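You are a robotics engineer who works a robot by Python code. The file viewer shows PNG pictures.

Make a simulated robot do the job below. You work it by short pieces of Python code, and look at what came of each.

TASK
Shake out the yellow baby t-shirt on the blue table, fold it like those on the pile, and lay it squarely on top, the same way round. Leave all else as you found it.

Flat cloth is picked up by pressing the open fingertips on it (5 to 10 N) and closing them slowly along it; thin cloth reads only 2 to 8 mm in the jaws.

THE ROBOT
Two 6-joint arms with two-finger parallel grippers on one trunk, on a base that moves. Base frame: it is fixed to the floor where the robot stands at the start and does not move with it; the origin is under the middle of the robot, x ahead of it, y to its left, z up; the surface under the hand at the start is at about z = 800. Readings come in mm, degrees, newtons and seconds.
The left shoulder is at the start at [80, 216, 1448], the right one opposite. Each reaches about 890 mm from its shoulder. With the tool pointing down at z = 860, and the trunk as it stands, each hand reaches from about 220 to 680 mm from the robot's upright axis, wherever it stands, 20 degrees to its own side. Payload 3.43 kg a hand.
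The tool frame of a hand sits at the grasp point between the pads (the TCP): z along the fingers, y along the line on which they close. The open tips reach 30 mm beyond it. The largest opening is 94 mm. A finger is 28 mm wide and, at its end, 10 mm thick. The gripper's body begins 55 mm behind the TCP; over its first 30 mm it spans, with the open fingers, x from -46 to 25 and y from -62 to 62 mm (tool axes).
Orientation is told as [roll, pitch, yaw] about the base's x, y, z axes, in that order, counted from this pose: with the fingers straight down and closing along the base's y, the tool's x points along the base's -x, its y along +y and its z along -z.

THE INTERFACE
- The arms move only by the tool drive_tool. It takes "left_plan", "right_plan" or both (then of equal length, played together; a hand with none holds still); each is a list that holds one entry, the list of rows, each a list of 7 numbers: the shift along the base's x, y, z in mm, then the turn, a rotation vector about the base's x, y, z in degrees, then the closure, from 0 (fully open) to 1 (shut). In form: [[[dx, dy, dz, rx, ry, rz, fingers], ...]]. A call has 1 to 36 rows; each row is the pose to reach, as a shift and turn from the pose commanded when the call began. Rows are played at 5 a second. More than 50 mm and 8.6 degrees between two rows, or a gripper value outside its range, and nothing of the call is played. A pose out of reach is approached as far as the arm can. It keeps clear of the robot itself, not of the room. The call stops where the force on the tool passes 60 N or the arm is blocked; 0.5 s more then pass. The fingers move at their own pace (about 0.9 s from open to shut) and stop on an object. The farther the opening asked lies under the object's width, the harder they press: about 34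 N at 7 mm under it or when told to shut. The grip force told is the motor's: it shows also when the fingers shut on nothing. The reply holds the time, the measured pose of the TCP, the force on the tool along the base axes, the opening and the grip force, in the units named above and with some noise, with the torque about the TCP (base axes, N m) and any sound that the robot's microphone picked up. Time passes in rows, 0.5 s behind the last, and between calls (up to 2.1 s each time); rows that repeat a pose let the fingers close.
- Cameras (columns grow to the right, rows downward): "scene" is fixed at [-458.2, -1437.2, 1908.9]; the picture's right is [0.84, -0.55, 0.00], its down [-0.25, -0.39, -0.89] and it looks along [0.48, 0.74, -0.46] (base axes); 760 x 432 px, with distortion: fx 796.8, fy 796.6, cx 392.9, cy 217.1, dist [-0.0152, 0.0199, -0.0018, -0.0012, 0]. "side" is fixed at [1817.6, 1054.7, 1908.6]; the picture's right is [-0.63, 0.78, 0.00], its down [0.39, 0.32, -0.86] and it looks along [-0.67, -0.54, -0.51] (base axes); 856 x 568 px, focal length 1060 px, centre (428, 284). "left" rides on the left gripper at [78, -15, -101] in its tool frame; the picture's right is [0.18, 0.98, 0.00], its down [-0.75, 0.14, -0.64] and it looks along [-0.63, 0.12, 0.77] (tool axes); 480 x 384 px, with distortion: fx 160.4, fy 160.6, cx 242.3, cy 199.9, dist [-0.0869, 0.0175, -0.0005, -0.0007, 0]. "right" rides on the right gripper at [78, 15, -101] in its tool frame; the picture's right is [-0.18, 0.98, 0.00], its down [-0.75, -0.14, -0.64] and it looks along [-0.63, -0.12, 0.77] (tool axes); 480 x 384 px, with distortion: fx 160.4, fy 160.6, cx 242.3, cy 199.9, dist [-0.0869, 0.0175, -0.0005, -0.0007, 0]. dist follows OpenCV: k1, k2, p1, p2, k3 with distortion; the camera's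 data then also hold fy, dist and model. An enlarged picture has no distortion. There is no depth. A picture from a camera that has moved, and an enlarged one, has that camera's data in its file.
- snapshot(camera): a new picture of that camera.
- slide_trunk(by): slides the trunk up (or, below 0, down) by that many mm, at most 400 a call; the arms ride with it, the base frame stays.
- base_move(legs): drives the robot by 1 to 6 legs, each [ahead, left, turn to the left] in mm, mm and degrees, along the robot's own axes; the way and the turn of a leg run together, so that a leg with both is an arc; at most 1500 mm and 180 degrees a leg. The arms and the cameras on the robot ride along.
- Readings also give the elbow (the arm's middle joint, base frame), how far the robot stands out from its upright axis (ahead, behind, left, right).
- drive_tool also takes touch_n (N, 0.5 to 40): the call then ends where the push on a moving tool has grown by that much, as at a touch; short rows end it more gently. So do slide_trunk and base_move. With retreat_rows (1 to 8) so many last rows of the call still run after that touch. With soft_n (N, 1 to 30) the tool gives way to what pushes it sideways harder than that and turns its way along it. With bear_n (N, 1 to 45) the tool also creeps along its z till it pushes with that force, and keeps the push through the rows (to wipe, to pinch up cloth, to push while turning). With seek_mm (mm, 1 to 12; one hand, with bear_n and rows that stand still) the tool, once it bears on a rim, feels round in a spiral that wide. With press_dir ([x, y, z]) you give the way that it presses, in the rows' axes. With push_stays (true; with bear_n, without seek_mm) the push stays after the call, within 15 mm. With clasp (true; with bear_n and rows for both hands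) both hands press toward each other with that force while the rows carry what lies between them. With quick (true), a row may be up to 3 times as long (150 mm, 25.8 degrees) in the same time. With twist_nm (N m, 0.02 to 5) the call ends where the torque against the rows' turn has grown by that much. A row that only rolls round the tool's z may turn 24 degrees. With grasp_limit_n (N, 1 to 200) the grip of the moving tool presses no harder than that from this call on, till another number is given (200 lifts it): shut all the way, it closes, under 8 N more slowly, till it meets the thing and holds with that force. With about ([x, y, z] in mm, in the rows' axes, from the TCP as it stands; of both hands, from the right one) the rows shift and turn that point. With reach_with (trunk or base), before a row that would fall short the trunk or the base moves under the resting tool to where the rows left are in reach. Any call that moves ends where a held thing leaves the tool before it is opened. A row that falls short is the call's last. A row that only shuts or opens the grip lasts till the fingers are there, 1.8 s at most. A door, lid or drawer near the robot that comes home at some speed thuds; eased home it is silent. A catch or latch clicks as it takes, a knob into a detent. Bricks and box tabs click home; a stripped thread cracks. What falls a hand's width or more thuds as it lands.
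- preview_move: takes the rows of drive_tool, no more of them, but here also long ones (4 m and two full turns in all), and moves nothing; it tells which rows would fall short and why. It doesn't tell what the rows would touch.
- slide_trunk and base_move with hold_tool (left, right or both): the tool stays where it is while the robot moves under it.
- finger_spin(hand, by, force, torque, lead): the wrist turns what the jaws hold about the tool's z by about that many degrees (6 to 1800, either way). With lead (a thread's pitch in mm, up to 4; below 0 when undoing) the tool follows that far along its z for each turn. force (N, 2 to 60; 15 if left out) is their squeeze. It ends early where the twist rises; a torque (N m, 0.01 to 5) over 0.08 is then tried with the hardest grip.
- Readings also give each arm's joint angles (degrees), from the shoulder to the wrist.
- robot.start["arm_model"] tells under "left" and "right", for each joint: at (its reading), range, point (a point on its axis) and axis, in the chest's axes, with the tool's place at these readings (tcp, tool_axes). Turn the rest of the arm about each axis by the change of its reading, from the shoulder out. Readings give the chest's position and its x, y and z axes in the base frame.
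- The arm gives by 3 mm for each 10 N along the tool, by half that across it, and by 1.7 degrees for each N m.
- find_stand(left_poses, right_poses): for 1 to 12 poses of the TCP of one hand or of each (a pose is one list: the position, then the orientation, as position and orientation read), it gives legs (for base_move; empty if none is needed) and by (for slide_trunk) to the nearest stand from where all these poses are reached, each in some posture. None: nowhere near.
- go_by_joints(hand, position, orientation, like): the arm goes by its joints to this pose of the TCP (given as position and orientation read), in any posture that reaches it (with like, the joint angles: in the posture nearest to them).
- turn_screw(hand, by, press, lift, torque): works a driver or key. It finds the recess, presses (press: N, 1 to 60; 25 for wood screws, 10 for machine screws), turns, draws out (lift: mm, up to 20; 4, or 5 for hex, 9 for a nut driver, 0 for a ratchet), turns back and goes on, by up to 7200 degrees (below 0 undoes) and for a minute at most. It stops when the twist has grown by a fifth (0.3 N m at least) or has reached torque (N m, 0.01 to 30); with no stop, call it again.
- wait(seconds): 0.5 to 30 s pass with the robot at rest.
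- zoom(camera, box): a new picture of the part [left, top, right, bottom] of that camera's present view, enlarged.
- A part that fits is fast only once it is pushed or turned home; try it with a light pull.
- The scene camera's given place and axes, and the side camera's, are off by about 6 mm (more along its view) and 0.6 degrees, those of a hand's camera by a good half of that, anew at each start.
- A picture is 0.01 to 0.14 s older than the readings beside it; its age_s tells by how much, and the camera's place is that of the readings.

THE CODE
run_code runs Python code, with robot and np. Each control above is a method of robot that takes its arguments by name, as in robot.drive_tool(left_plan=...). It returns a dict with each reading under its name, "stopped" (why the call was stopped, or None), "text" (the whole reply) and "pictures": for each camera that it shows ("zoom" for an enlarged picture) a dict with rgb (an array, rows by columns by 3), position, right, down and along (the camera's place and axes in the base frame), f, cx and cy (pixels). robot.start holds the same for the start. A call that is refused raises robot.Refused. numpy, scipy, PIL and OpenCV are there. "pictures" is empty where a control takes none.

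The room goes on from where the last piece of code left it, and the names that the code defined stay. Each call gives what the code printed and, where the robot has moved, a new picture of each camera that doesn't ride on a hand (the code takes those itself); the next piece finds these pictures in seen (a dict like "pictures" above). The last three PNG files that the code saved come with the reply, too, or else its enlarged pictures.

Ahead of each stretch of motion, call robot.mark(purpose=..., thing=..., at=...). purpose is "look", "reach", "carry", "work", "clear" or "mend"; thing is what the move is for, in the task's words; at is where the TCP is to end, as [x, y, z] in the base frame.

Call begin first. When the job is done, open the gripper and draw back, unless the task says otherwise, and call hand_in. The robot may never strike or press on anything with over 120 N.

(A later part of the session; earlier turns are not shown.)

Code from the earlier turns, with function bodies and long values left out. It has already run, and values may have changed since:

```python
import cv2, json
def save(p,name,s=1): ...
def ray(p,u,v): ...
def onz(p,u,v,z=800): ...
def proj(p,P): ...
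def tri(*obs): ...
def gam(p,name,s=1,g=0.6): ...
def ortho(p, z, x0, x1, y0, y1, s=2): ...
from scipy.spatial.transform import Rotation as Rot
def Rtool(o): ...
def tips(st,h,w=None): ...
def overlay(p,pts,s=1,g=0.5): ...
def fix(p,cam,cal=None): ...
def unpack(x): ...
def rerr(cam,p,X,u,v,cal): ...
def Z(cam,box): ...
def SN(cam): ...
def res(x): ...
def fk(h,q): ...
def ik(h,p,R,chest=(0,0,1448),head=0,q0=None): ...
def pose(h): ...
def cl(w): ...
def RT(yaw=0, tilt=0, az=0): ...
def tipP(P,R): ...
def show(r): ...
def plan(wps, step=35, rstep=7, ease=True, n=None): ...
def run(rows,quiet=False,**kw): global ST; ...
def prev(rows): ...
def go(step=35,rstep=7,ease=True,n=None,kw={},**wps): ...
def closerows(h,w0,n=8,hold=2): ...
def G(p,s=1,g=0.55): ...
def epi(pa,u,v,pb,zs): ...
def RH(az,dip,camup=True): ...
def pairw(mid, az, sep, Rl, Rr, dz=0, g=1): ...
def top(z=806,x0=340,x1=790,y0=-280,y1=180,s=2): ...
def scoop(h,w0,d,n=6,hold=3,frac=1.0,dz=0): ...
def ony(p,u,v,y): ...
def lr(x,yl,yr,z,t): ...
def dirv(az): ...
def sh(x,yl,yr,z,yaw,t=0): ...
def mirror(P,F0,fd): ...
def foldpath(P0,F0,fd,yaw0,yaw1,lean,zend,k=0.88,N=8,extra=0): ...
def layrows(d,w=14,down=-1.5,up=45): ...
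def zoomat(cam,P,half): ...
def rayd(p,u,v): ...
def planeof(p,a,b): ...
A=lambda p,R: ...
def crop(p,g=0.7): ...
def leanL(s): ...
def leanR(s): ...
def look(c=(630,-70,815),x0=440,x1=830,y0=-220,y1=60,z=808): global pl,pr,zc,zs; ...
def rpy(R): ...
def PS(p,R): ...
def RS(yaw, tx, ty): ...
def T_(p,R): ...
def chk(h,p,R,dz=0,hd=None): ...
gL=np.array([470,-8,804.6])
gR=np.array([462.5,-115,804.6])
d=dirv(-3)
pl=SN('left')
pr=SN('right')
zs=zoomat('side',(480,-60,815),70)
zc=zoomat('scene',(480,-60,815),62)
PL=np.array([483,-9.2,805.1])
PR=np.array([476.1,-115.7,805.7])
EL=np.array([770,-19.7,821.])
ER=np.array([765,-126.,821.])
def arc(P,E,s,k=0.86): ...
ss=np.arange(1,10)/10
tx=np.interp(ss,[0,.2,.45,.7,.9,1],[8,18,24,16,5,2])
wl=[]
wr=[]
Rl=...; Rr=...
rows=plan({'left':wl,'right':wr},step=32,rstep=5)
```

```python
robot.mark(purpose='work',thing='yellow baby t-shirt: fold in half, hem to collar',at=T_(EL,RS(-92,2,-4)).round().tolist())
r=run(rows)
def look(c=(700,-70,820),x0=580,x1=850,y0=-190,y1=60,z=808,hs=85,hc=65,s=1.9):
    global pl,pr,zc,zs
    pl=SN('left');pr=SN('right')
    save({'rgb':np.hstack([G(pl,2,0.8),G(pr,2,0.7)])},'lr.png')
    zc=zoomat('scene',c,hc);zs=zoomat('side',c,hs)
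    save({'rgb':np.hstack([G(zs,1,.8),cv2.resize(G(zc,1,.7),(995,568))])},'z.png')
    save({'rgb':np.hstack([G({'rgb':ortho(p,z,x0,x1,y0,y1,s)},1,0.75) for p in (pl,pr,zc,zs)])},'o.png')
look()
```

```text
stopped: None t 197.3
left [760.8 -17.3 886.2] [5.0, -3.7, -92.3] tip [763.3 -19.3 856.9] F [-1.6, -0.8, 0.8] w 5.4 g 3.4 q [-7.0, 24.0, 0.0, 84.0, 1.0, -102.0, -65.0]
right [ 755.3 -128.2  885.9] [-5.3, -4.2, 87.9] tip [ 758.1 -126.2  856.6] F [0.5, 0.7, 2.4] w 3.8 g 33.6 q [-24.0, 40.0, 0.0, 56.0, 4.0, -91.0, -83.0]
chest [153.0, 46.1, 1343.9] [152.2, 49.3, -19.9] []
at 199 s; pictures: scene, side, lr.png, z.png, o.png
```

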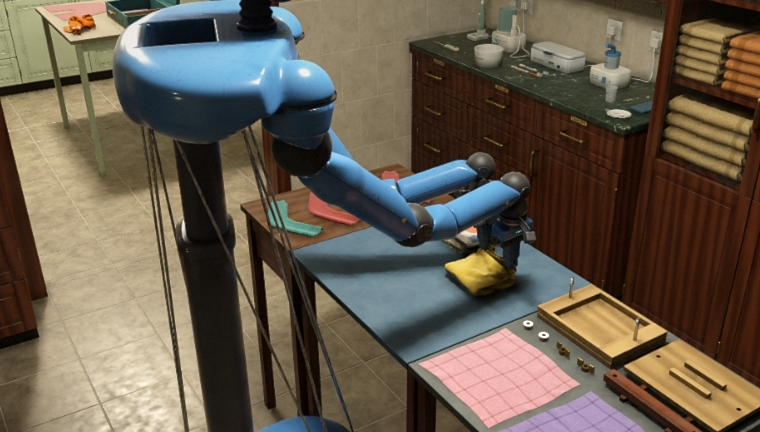

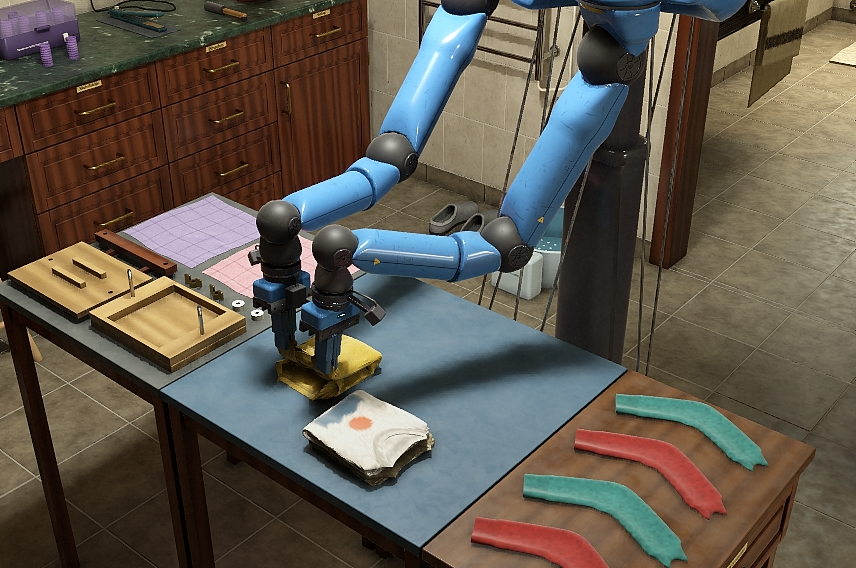

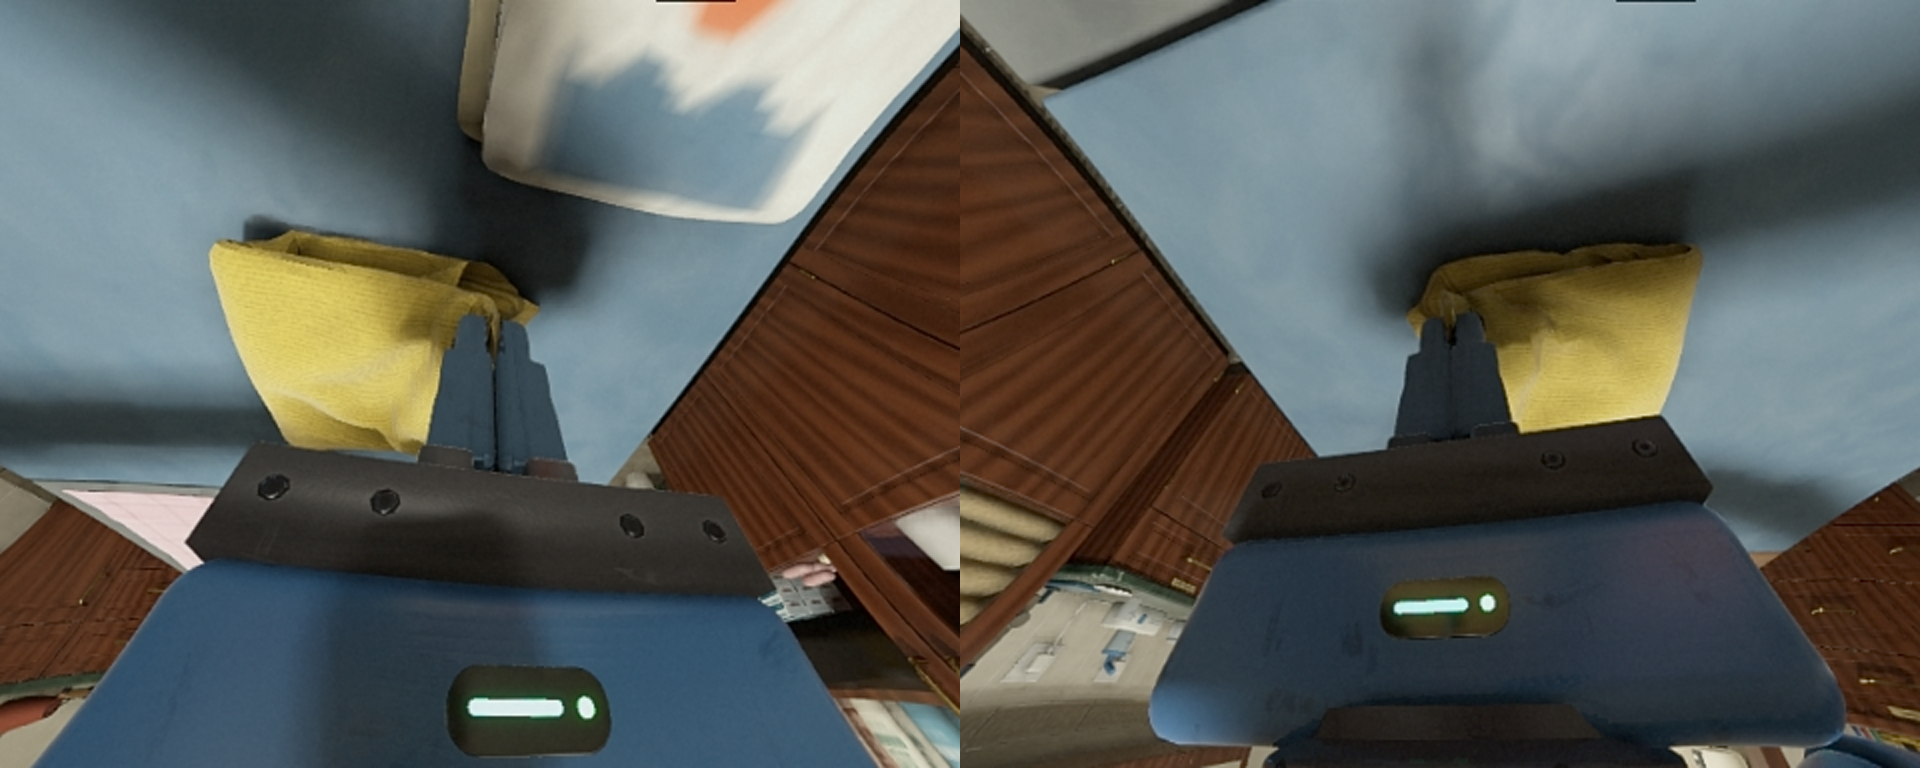

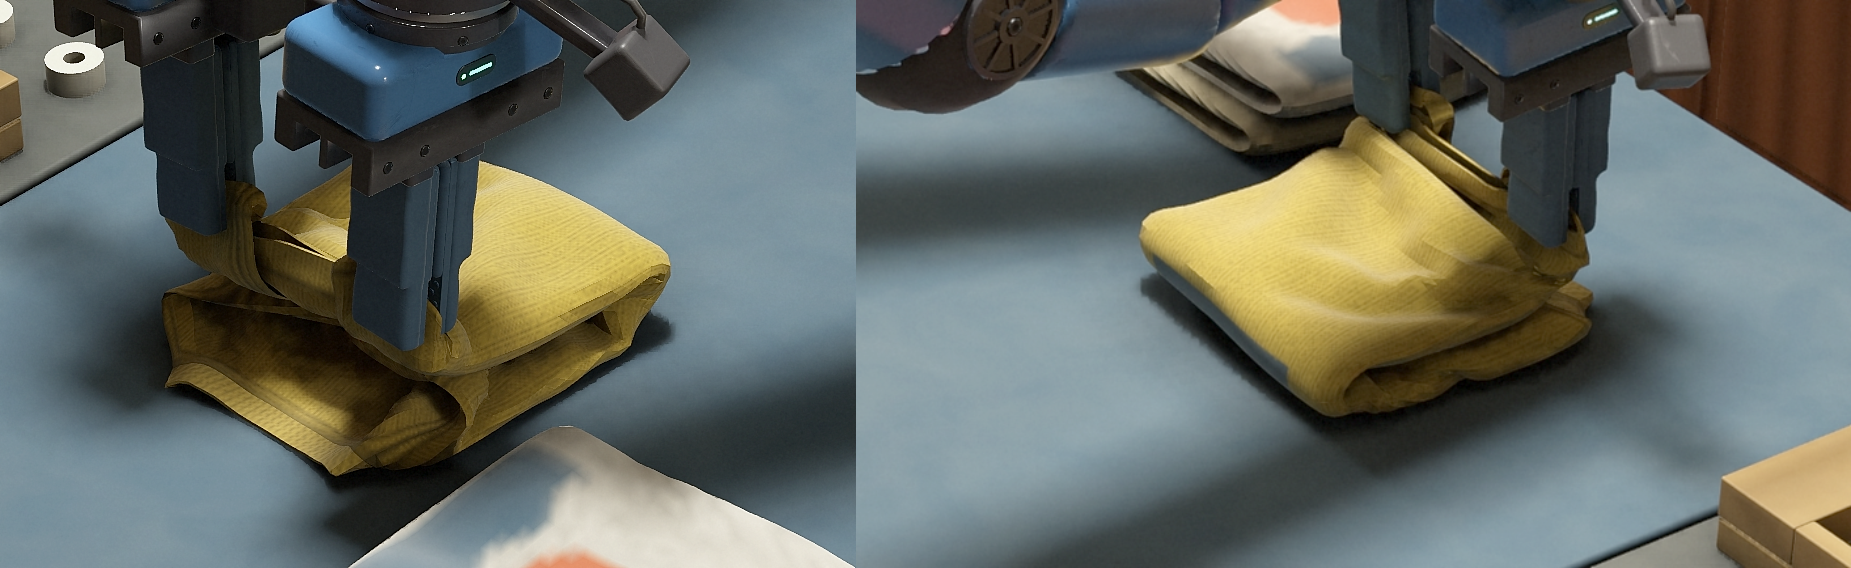

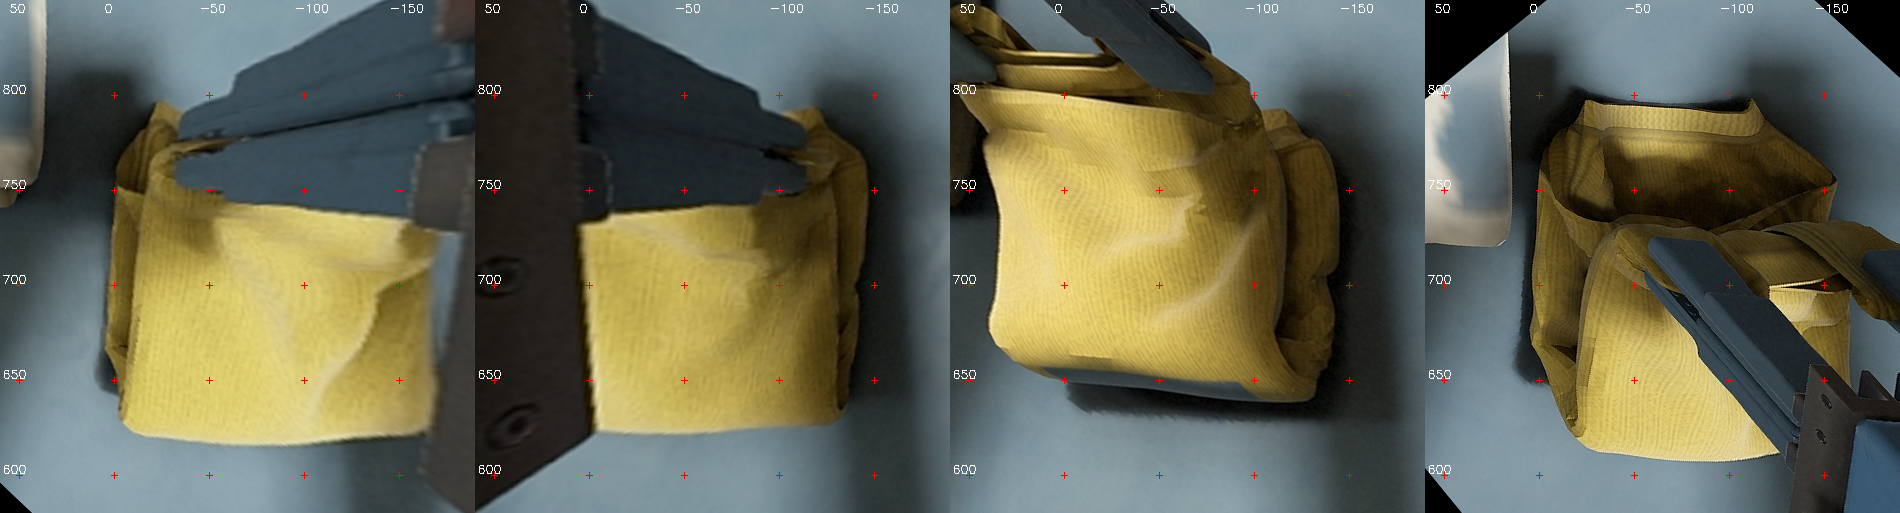

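```python
EL=np.array([774,-19.7,820.]);ER=np.array([769,-126.3,819.])
Rl=RS(-92,3,-4);Rr=RS(88,3,4)
rows=plan({'left':[(T_(EL+[-2,0,16],Rl),Rl,1),(T_(EL,Rl),Rl,1)],'right':[(T_(ER+[-2,0,16],Rr),Rr,1),(T_(ER,Rr),Rr,1)]},step=14)
def absrows(h,W):
    p0,R0=pose(h)
    return np.array([[*(T_(p,R)-p0),*Rot.from_matrix(R@R0.T).as_rotvec(degrees=True),g] for p,R,g in W])
d=dirv(-2);z=np.array([0,0,1.])
def lay(E,yaw,ty):
    return [(E+o,RS(yaw,t,ty),cl(16)) for o,t in [(0*d,3),(0*d,3),(d*6+z*6,5),(d*15+z*5,8),(d*19-z*8,9),(d*19-z*8,9),(d*19+z*10,9),(d*15+z*32,9)]]
rows={'left':np.vstack([rows['left'],absrows('left',lay(EL,-92,-4))]),'right':np.vstack([rows['right'],absrows('right',lay(ER,88,4))])}
prev(rows)
robot.mark(purpose='work',thing='yellow baby t-shirt: set the hem down at the collar and stroke it flat',at=T_(EL+d*15+z*32,Rl).round().tolist())
r=run(rows)
look()
```

```text
{'left': 12, 'right': 12} every row is in reach
stopped: None t 201.9
left [784.2 -18.2 881.3] [9.3, -3.4, -92.5] tip [788.9 -20.1 852.2] F [-0.6, 0.5, 0.0] w 16.4 g 0.1 q [-7.0, 25.0, 0.0, 81.0, -1.0, -96.0, -66.0]
right [ 779.6 -128.7  880.2] [-8.6, -4.3, 88.2] tip [ 784.1 -126.7  851.1] F [0.0, -0.6, 1.1] w 15.8 g 0.0 q [-24.0, 43.0, 0.0, 49.0, 3.0, -83.0, -84.0]
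chest [153.0, 45.9, 1343.9] [152.1, 49.3, -19.9] []
at 202 s; pictures: scene, side, lr.png, z.png, o.png
```

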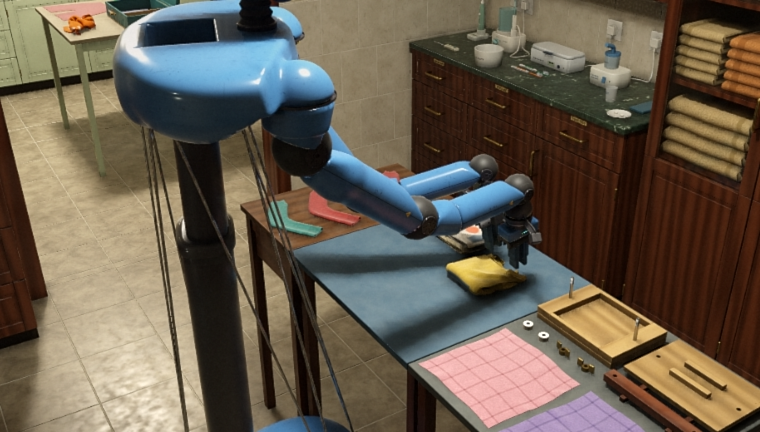

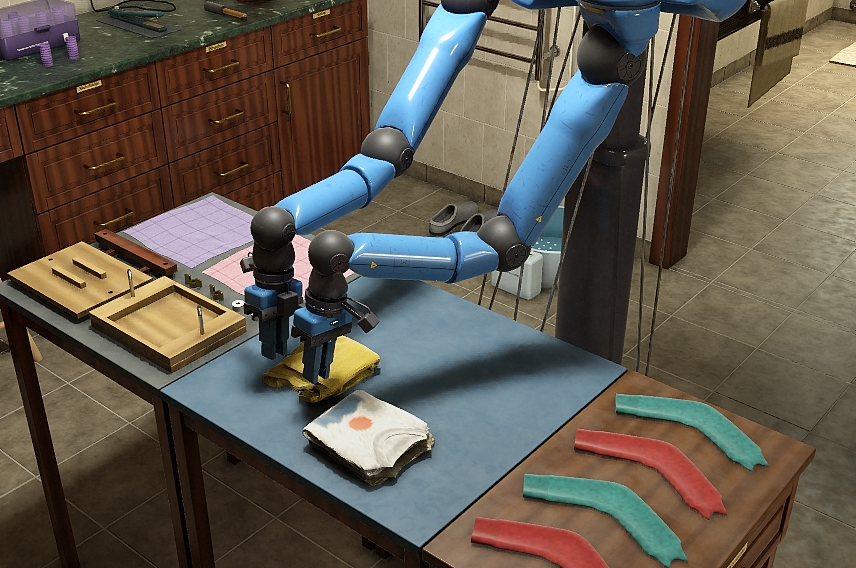

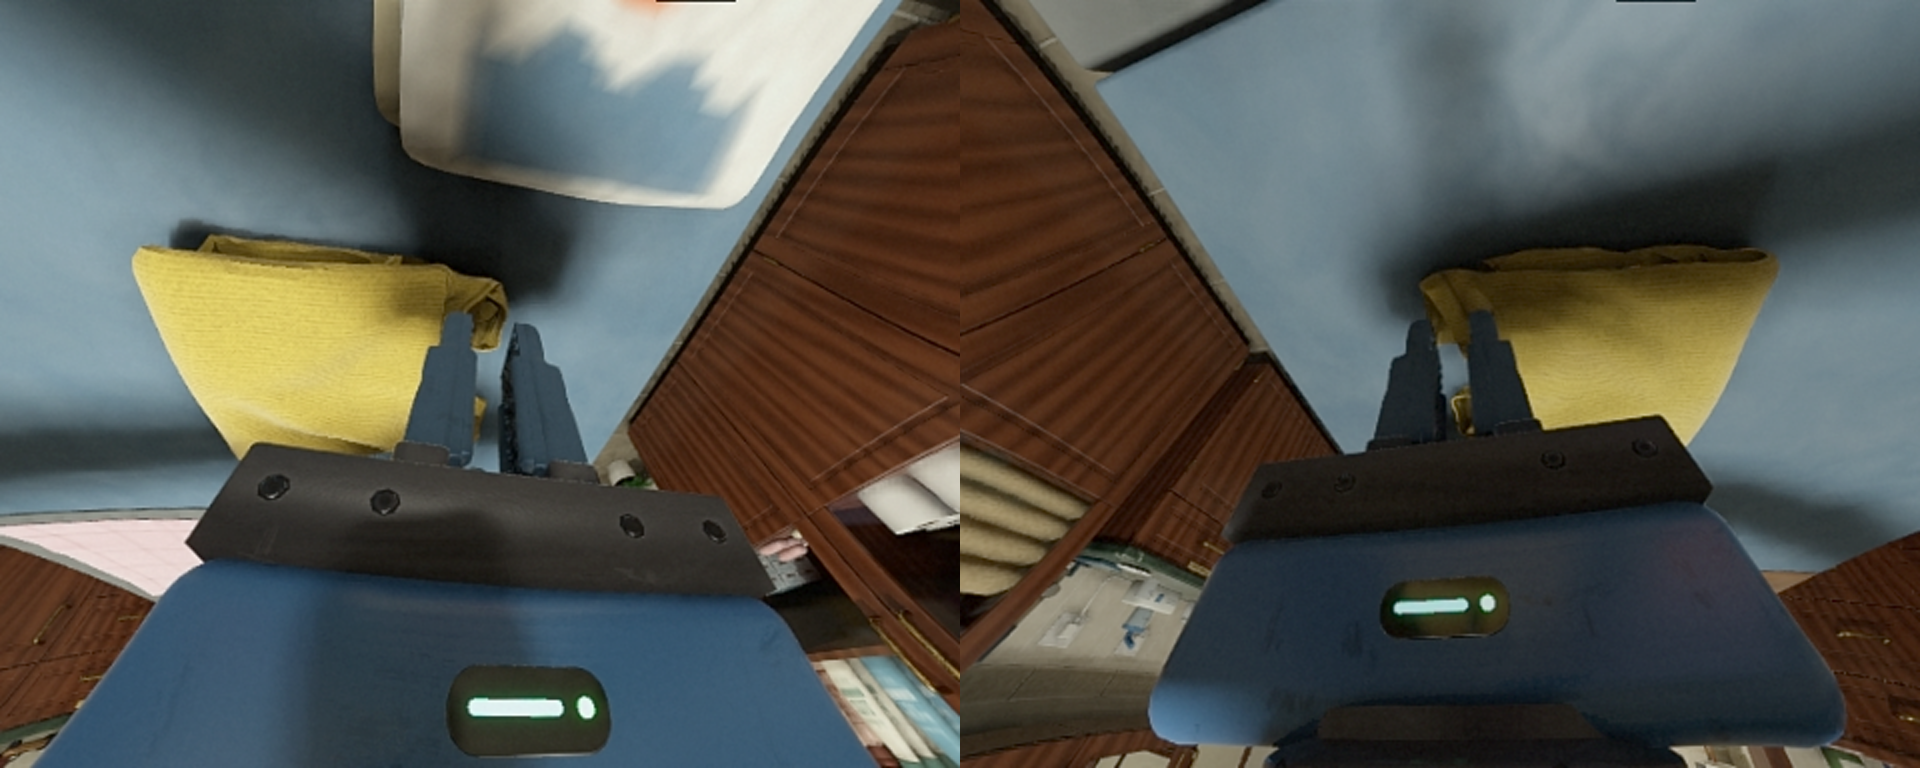

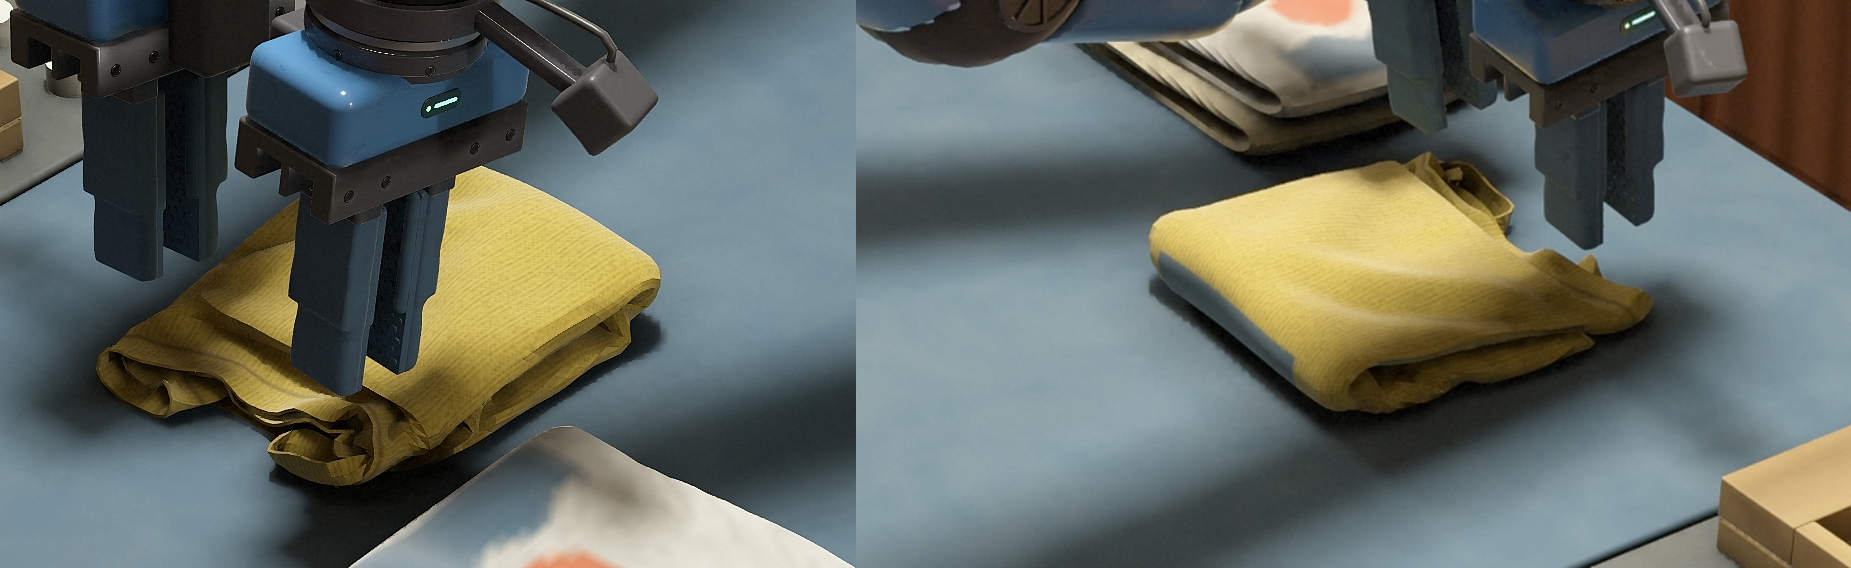

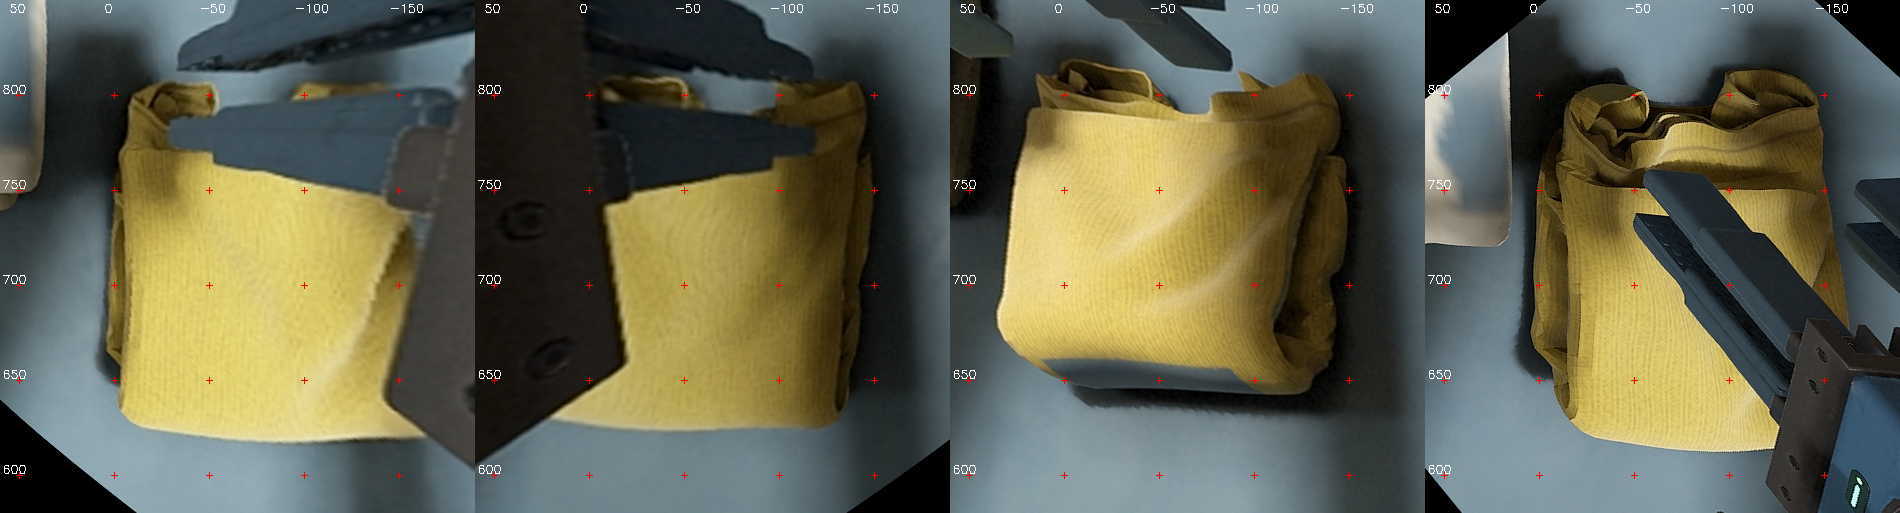

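```python
zs=zoomat('side',[765,-70,815],71); zc=zoomat('scene',[735,-70,815],50)
gam(zs,'zs.png',2,0.55); gam(zc,'zc.png',2,0.55)
save({'rgb':np.hstack([G({'rgb':pl['rgb'][100:240,150:290]},6,0.7),G({'rgb':pr['rgb'][100:240,200:340]},6,0.55)])},'lr.png')
```

```text
at 202 s; pictures: zs.png, zc.png, lr.png
```

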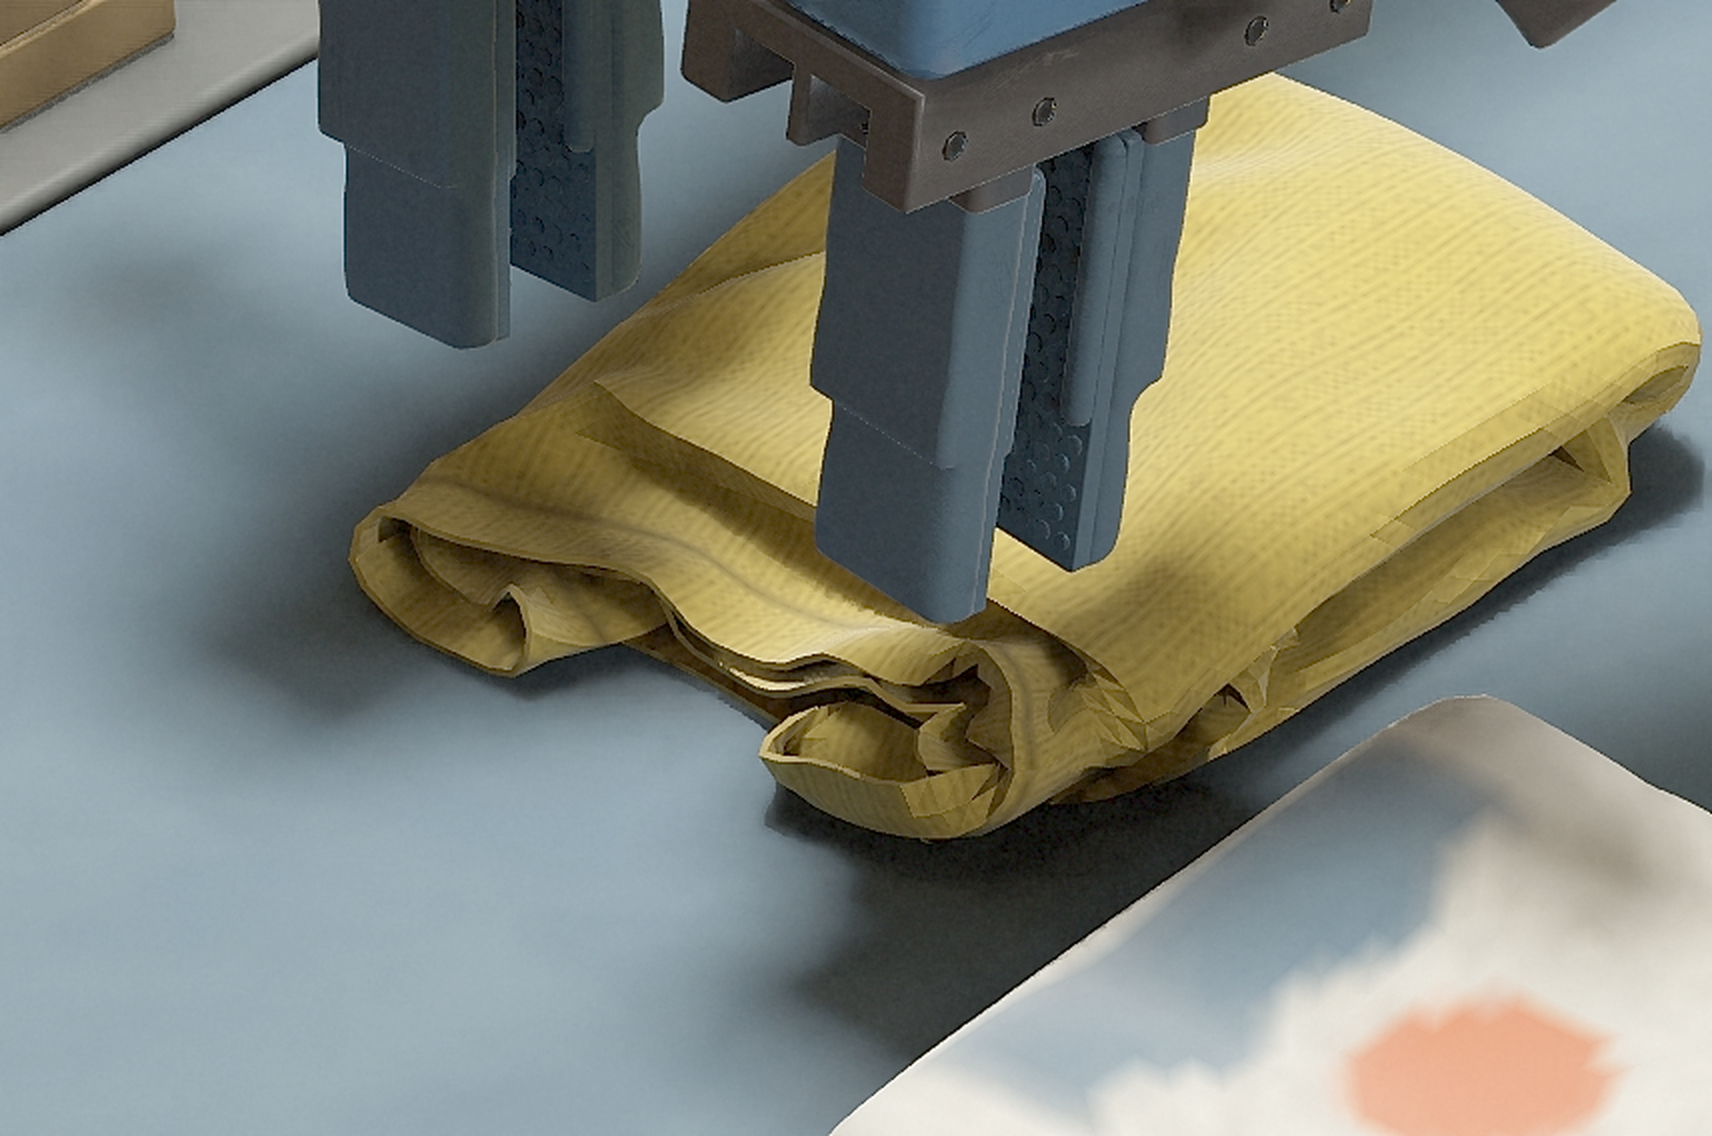

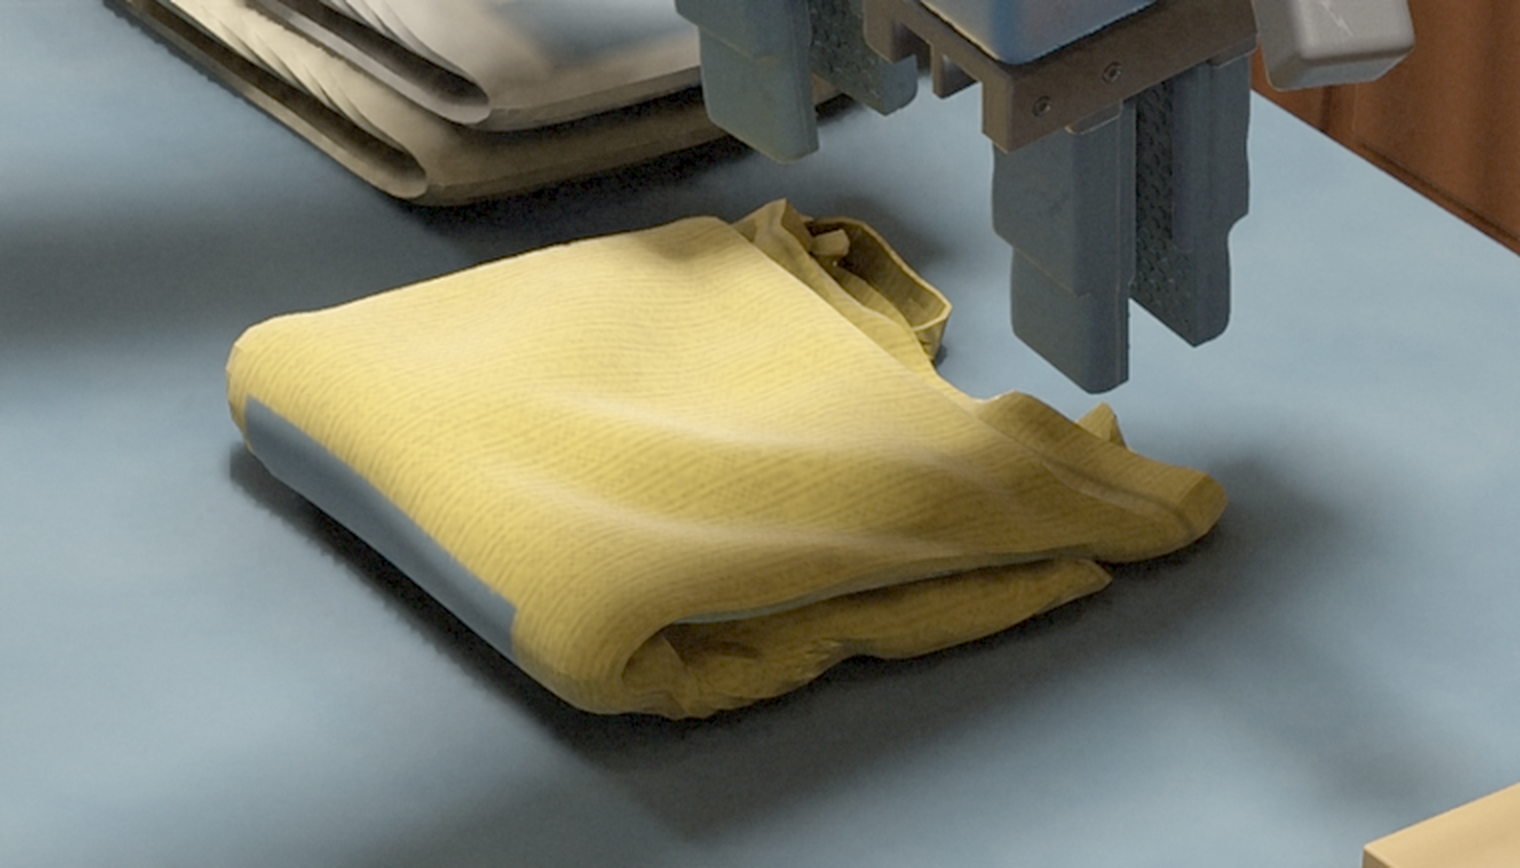

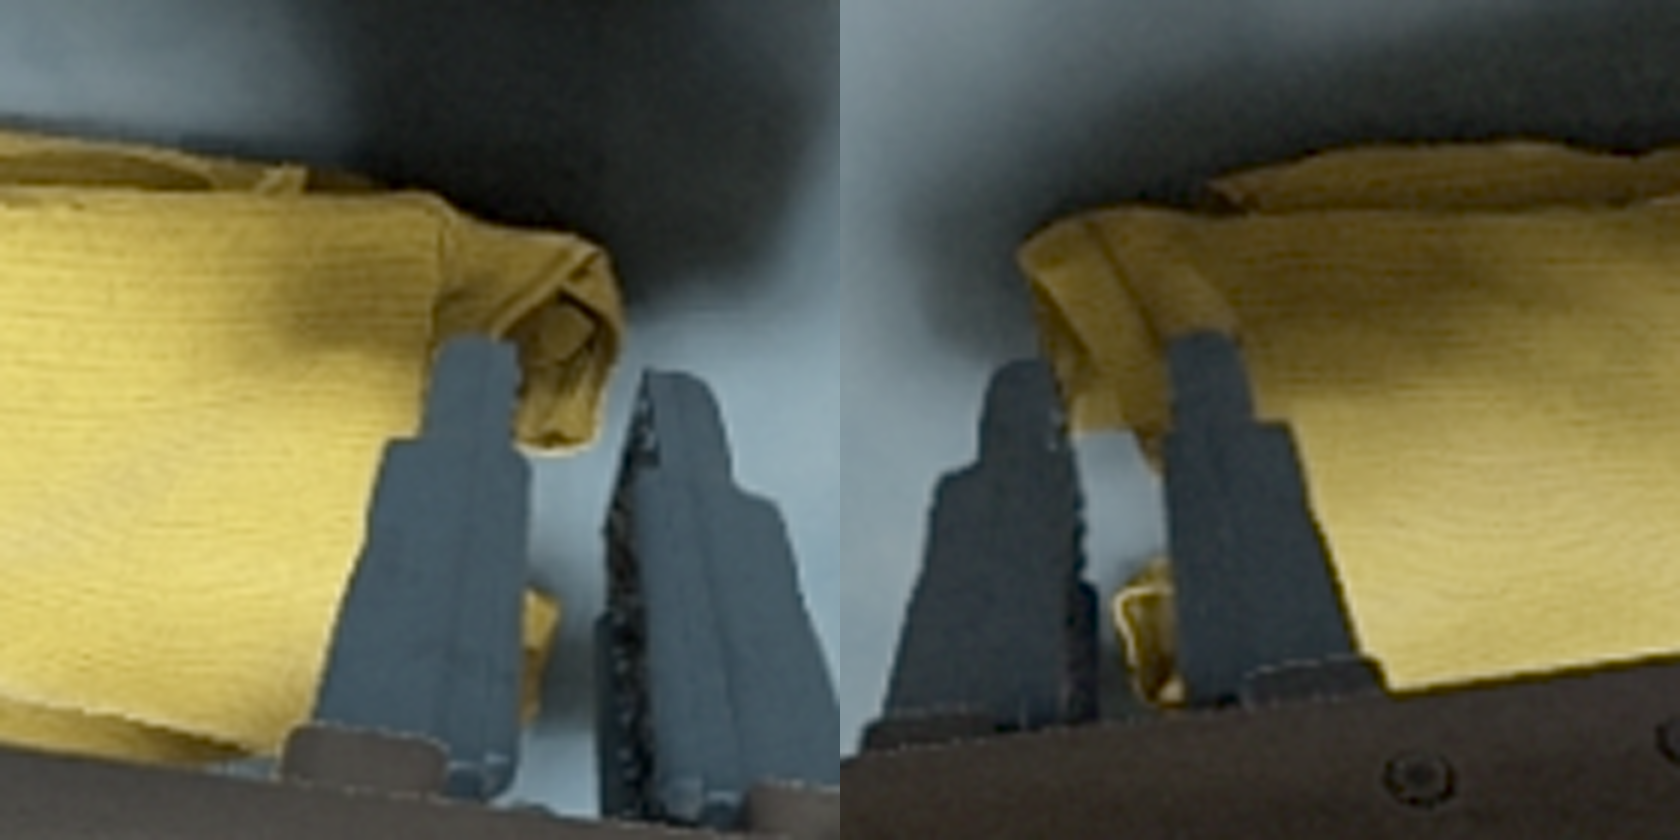

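```python
zp=zoomat('side',[822,140,820],75); zq=zoomat('scene',[800,130,820],45)
gam(zp,'zs.png',2,0.6); gam(zq,'zc.png',2,0.6)
```

```text
at 202 s; pictures: zs.png, zc.png
```

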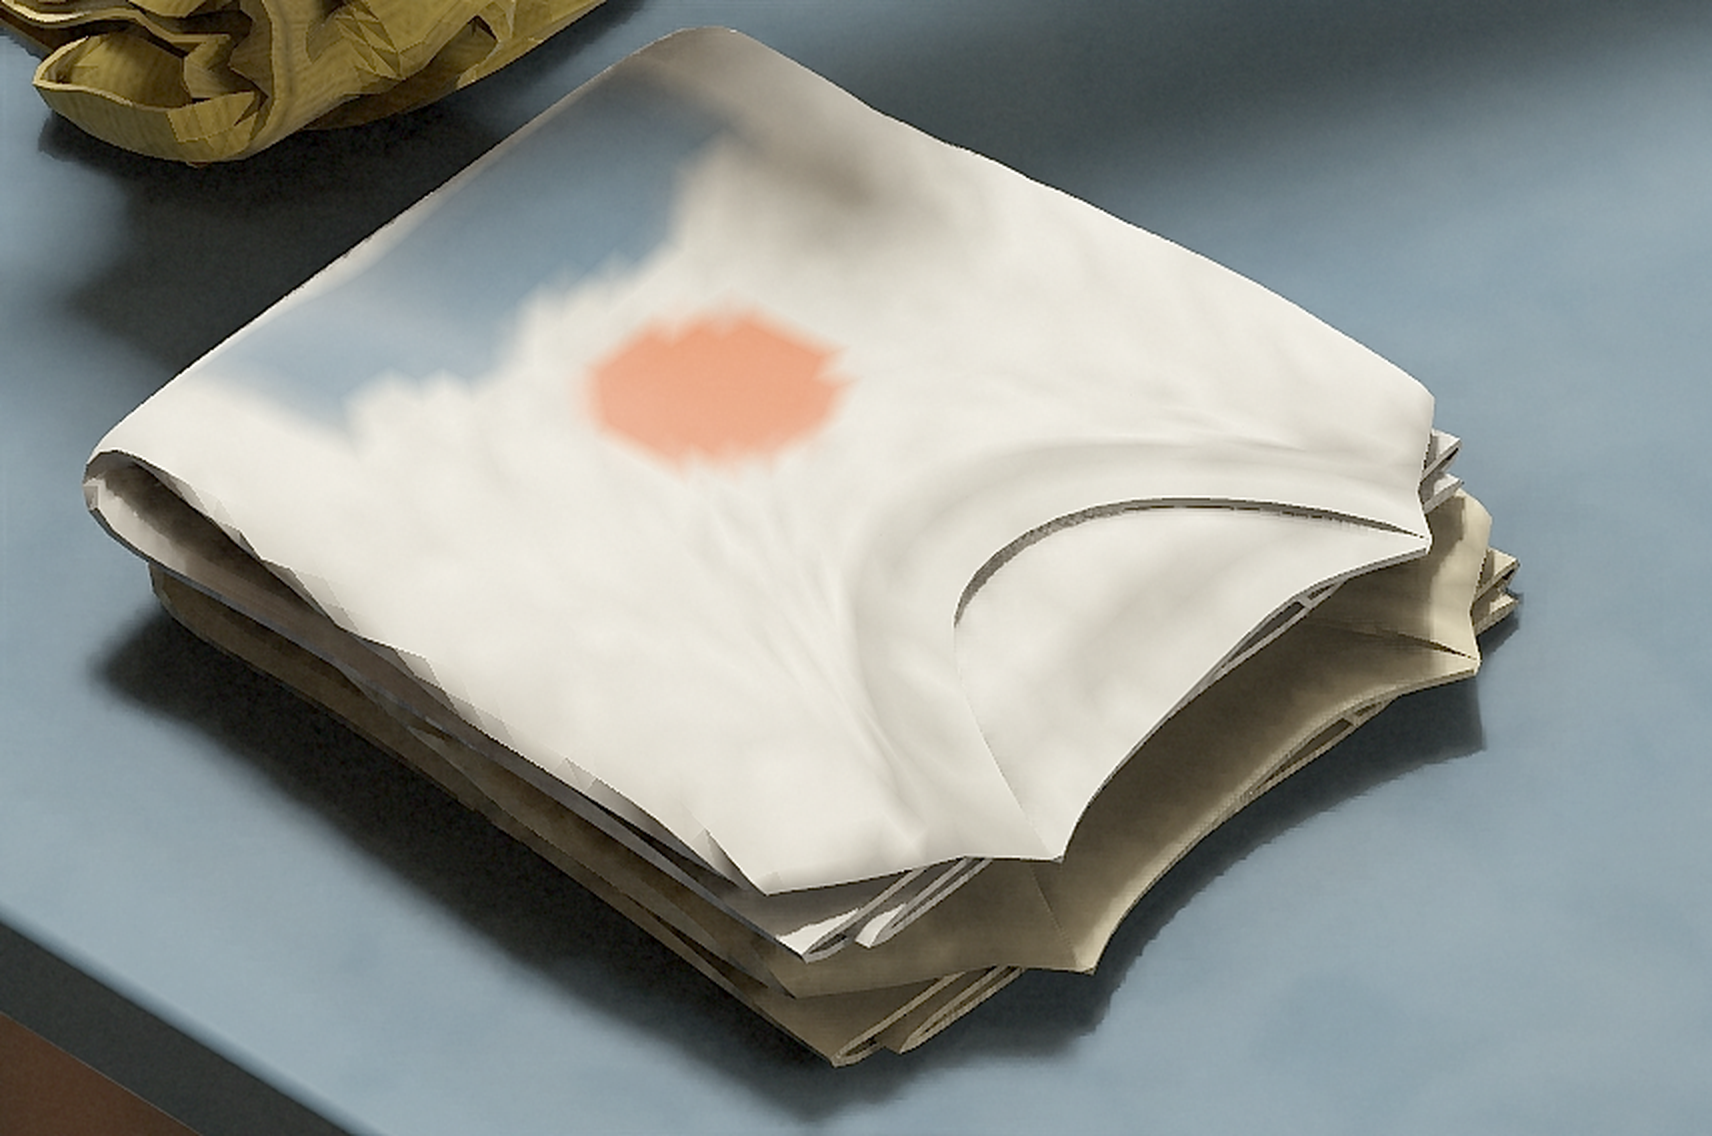

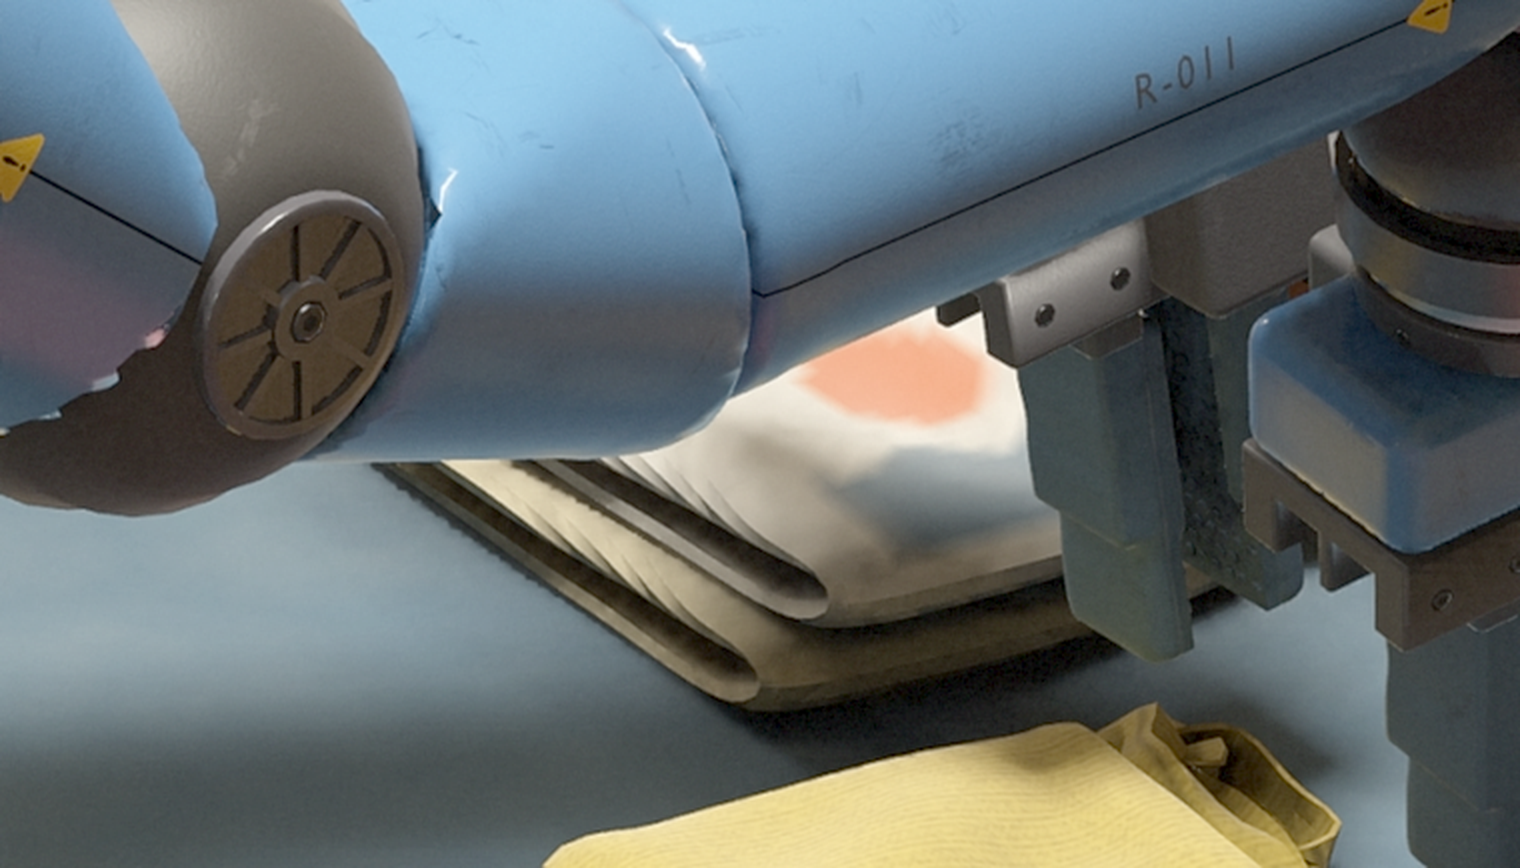

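```python
print(tri((zs,1698/2,330/2),(zc,228/2,370/2)))
print('hem R corner',tri((zs,352/2,550/2),(zc,1226/2,500/2)),'L flap tip',tri((zs,762/2,755/2),(zc,951/2,305/2)))
Rl=RS(-92,3,-4);Rr=RS(88,3,4)
def pp(y,dx): return [[735+dx,y-2,856],[684+dx,y-.5,846],[676+dx,y,834],[660+dx,y+.6,824],[655+dx,y+.8,812]]
wl=[(T_(p,Rl),Rl,cl(16)) for p in pp(-16,0)];wr=[(T_(p,Rr),Rr,cl(16)) for p in pp(-119,-4)]
rows=plan({'left':wl,'right':wr},step=20)
for h in rows: rows[h]=np.vstack([rows[h],rows[h][-1:]])
prev(rows)
robot.mark(purpose='work',thing='yellow baby t-shirt: press the half fold flat',at=wl[-1][0].round().tolist())
r=run(rows)
look()
```

```text
(array([645.4,  -1.2, 825.8]), [0.3, 0.3])
hem R corner (array([ 805.9, -139.1,  810. ]), [0.3, 0.3]) L flap tip (array([806.5, -48.7, 813. ]), [0.2, 0.2])
{'left': 10, 'right': 10} every row is in reach
stopped: None t 204.2
left [653.3 -13.  841.7] [3.4, -4.0, -92.1] tip [655.  -15.1 812.3] F [-0.4, -0.9, 2.3] w 16.4 g 0.2 q [-13.0, 8.0, 0.0, 98.0, 2.0, -102.0, -59.0]
right [ 650.  -119.6  842.8] [-2.9, -3.9, 88.1] tip [ 651.6 -117.6  813.4] F [1.0, 0.5, 3.9] w 15.8 g 0.0 q [-26.0, 22.0, 0.0, 80.0, 4.0, -98.0, -82.0]
chest [153.0, 46.0, 1344.0] [152.2, 49.3, -19.9] []
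at 204 s; pictures: scene, side, lr.png, z.png, o.png
```

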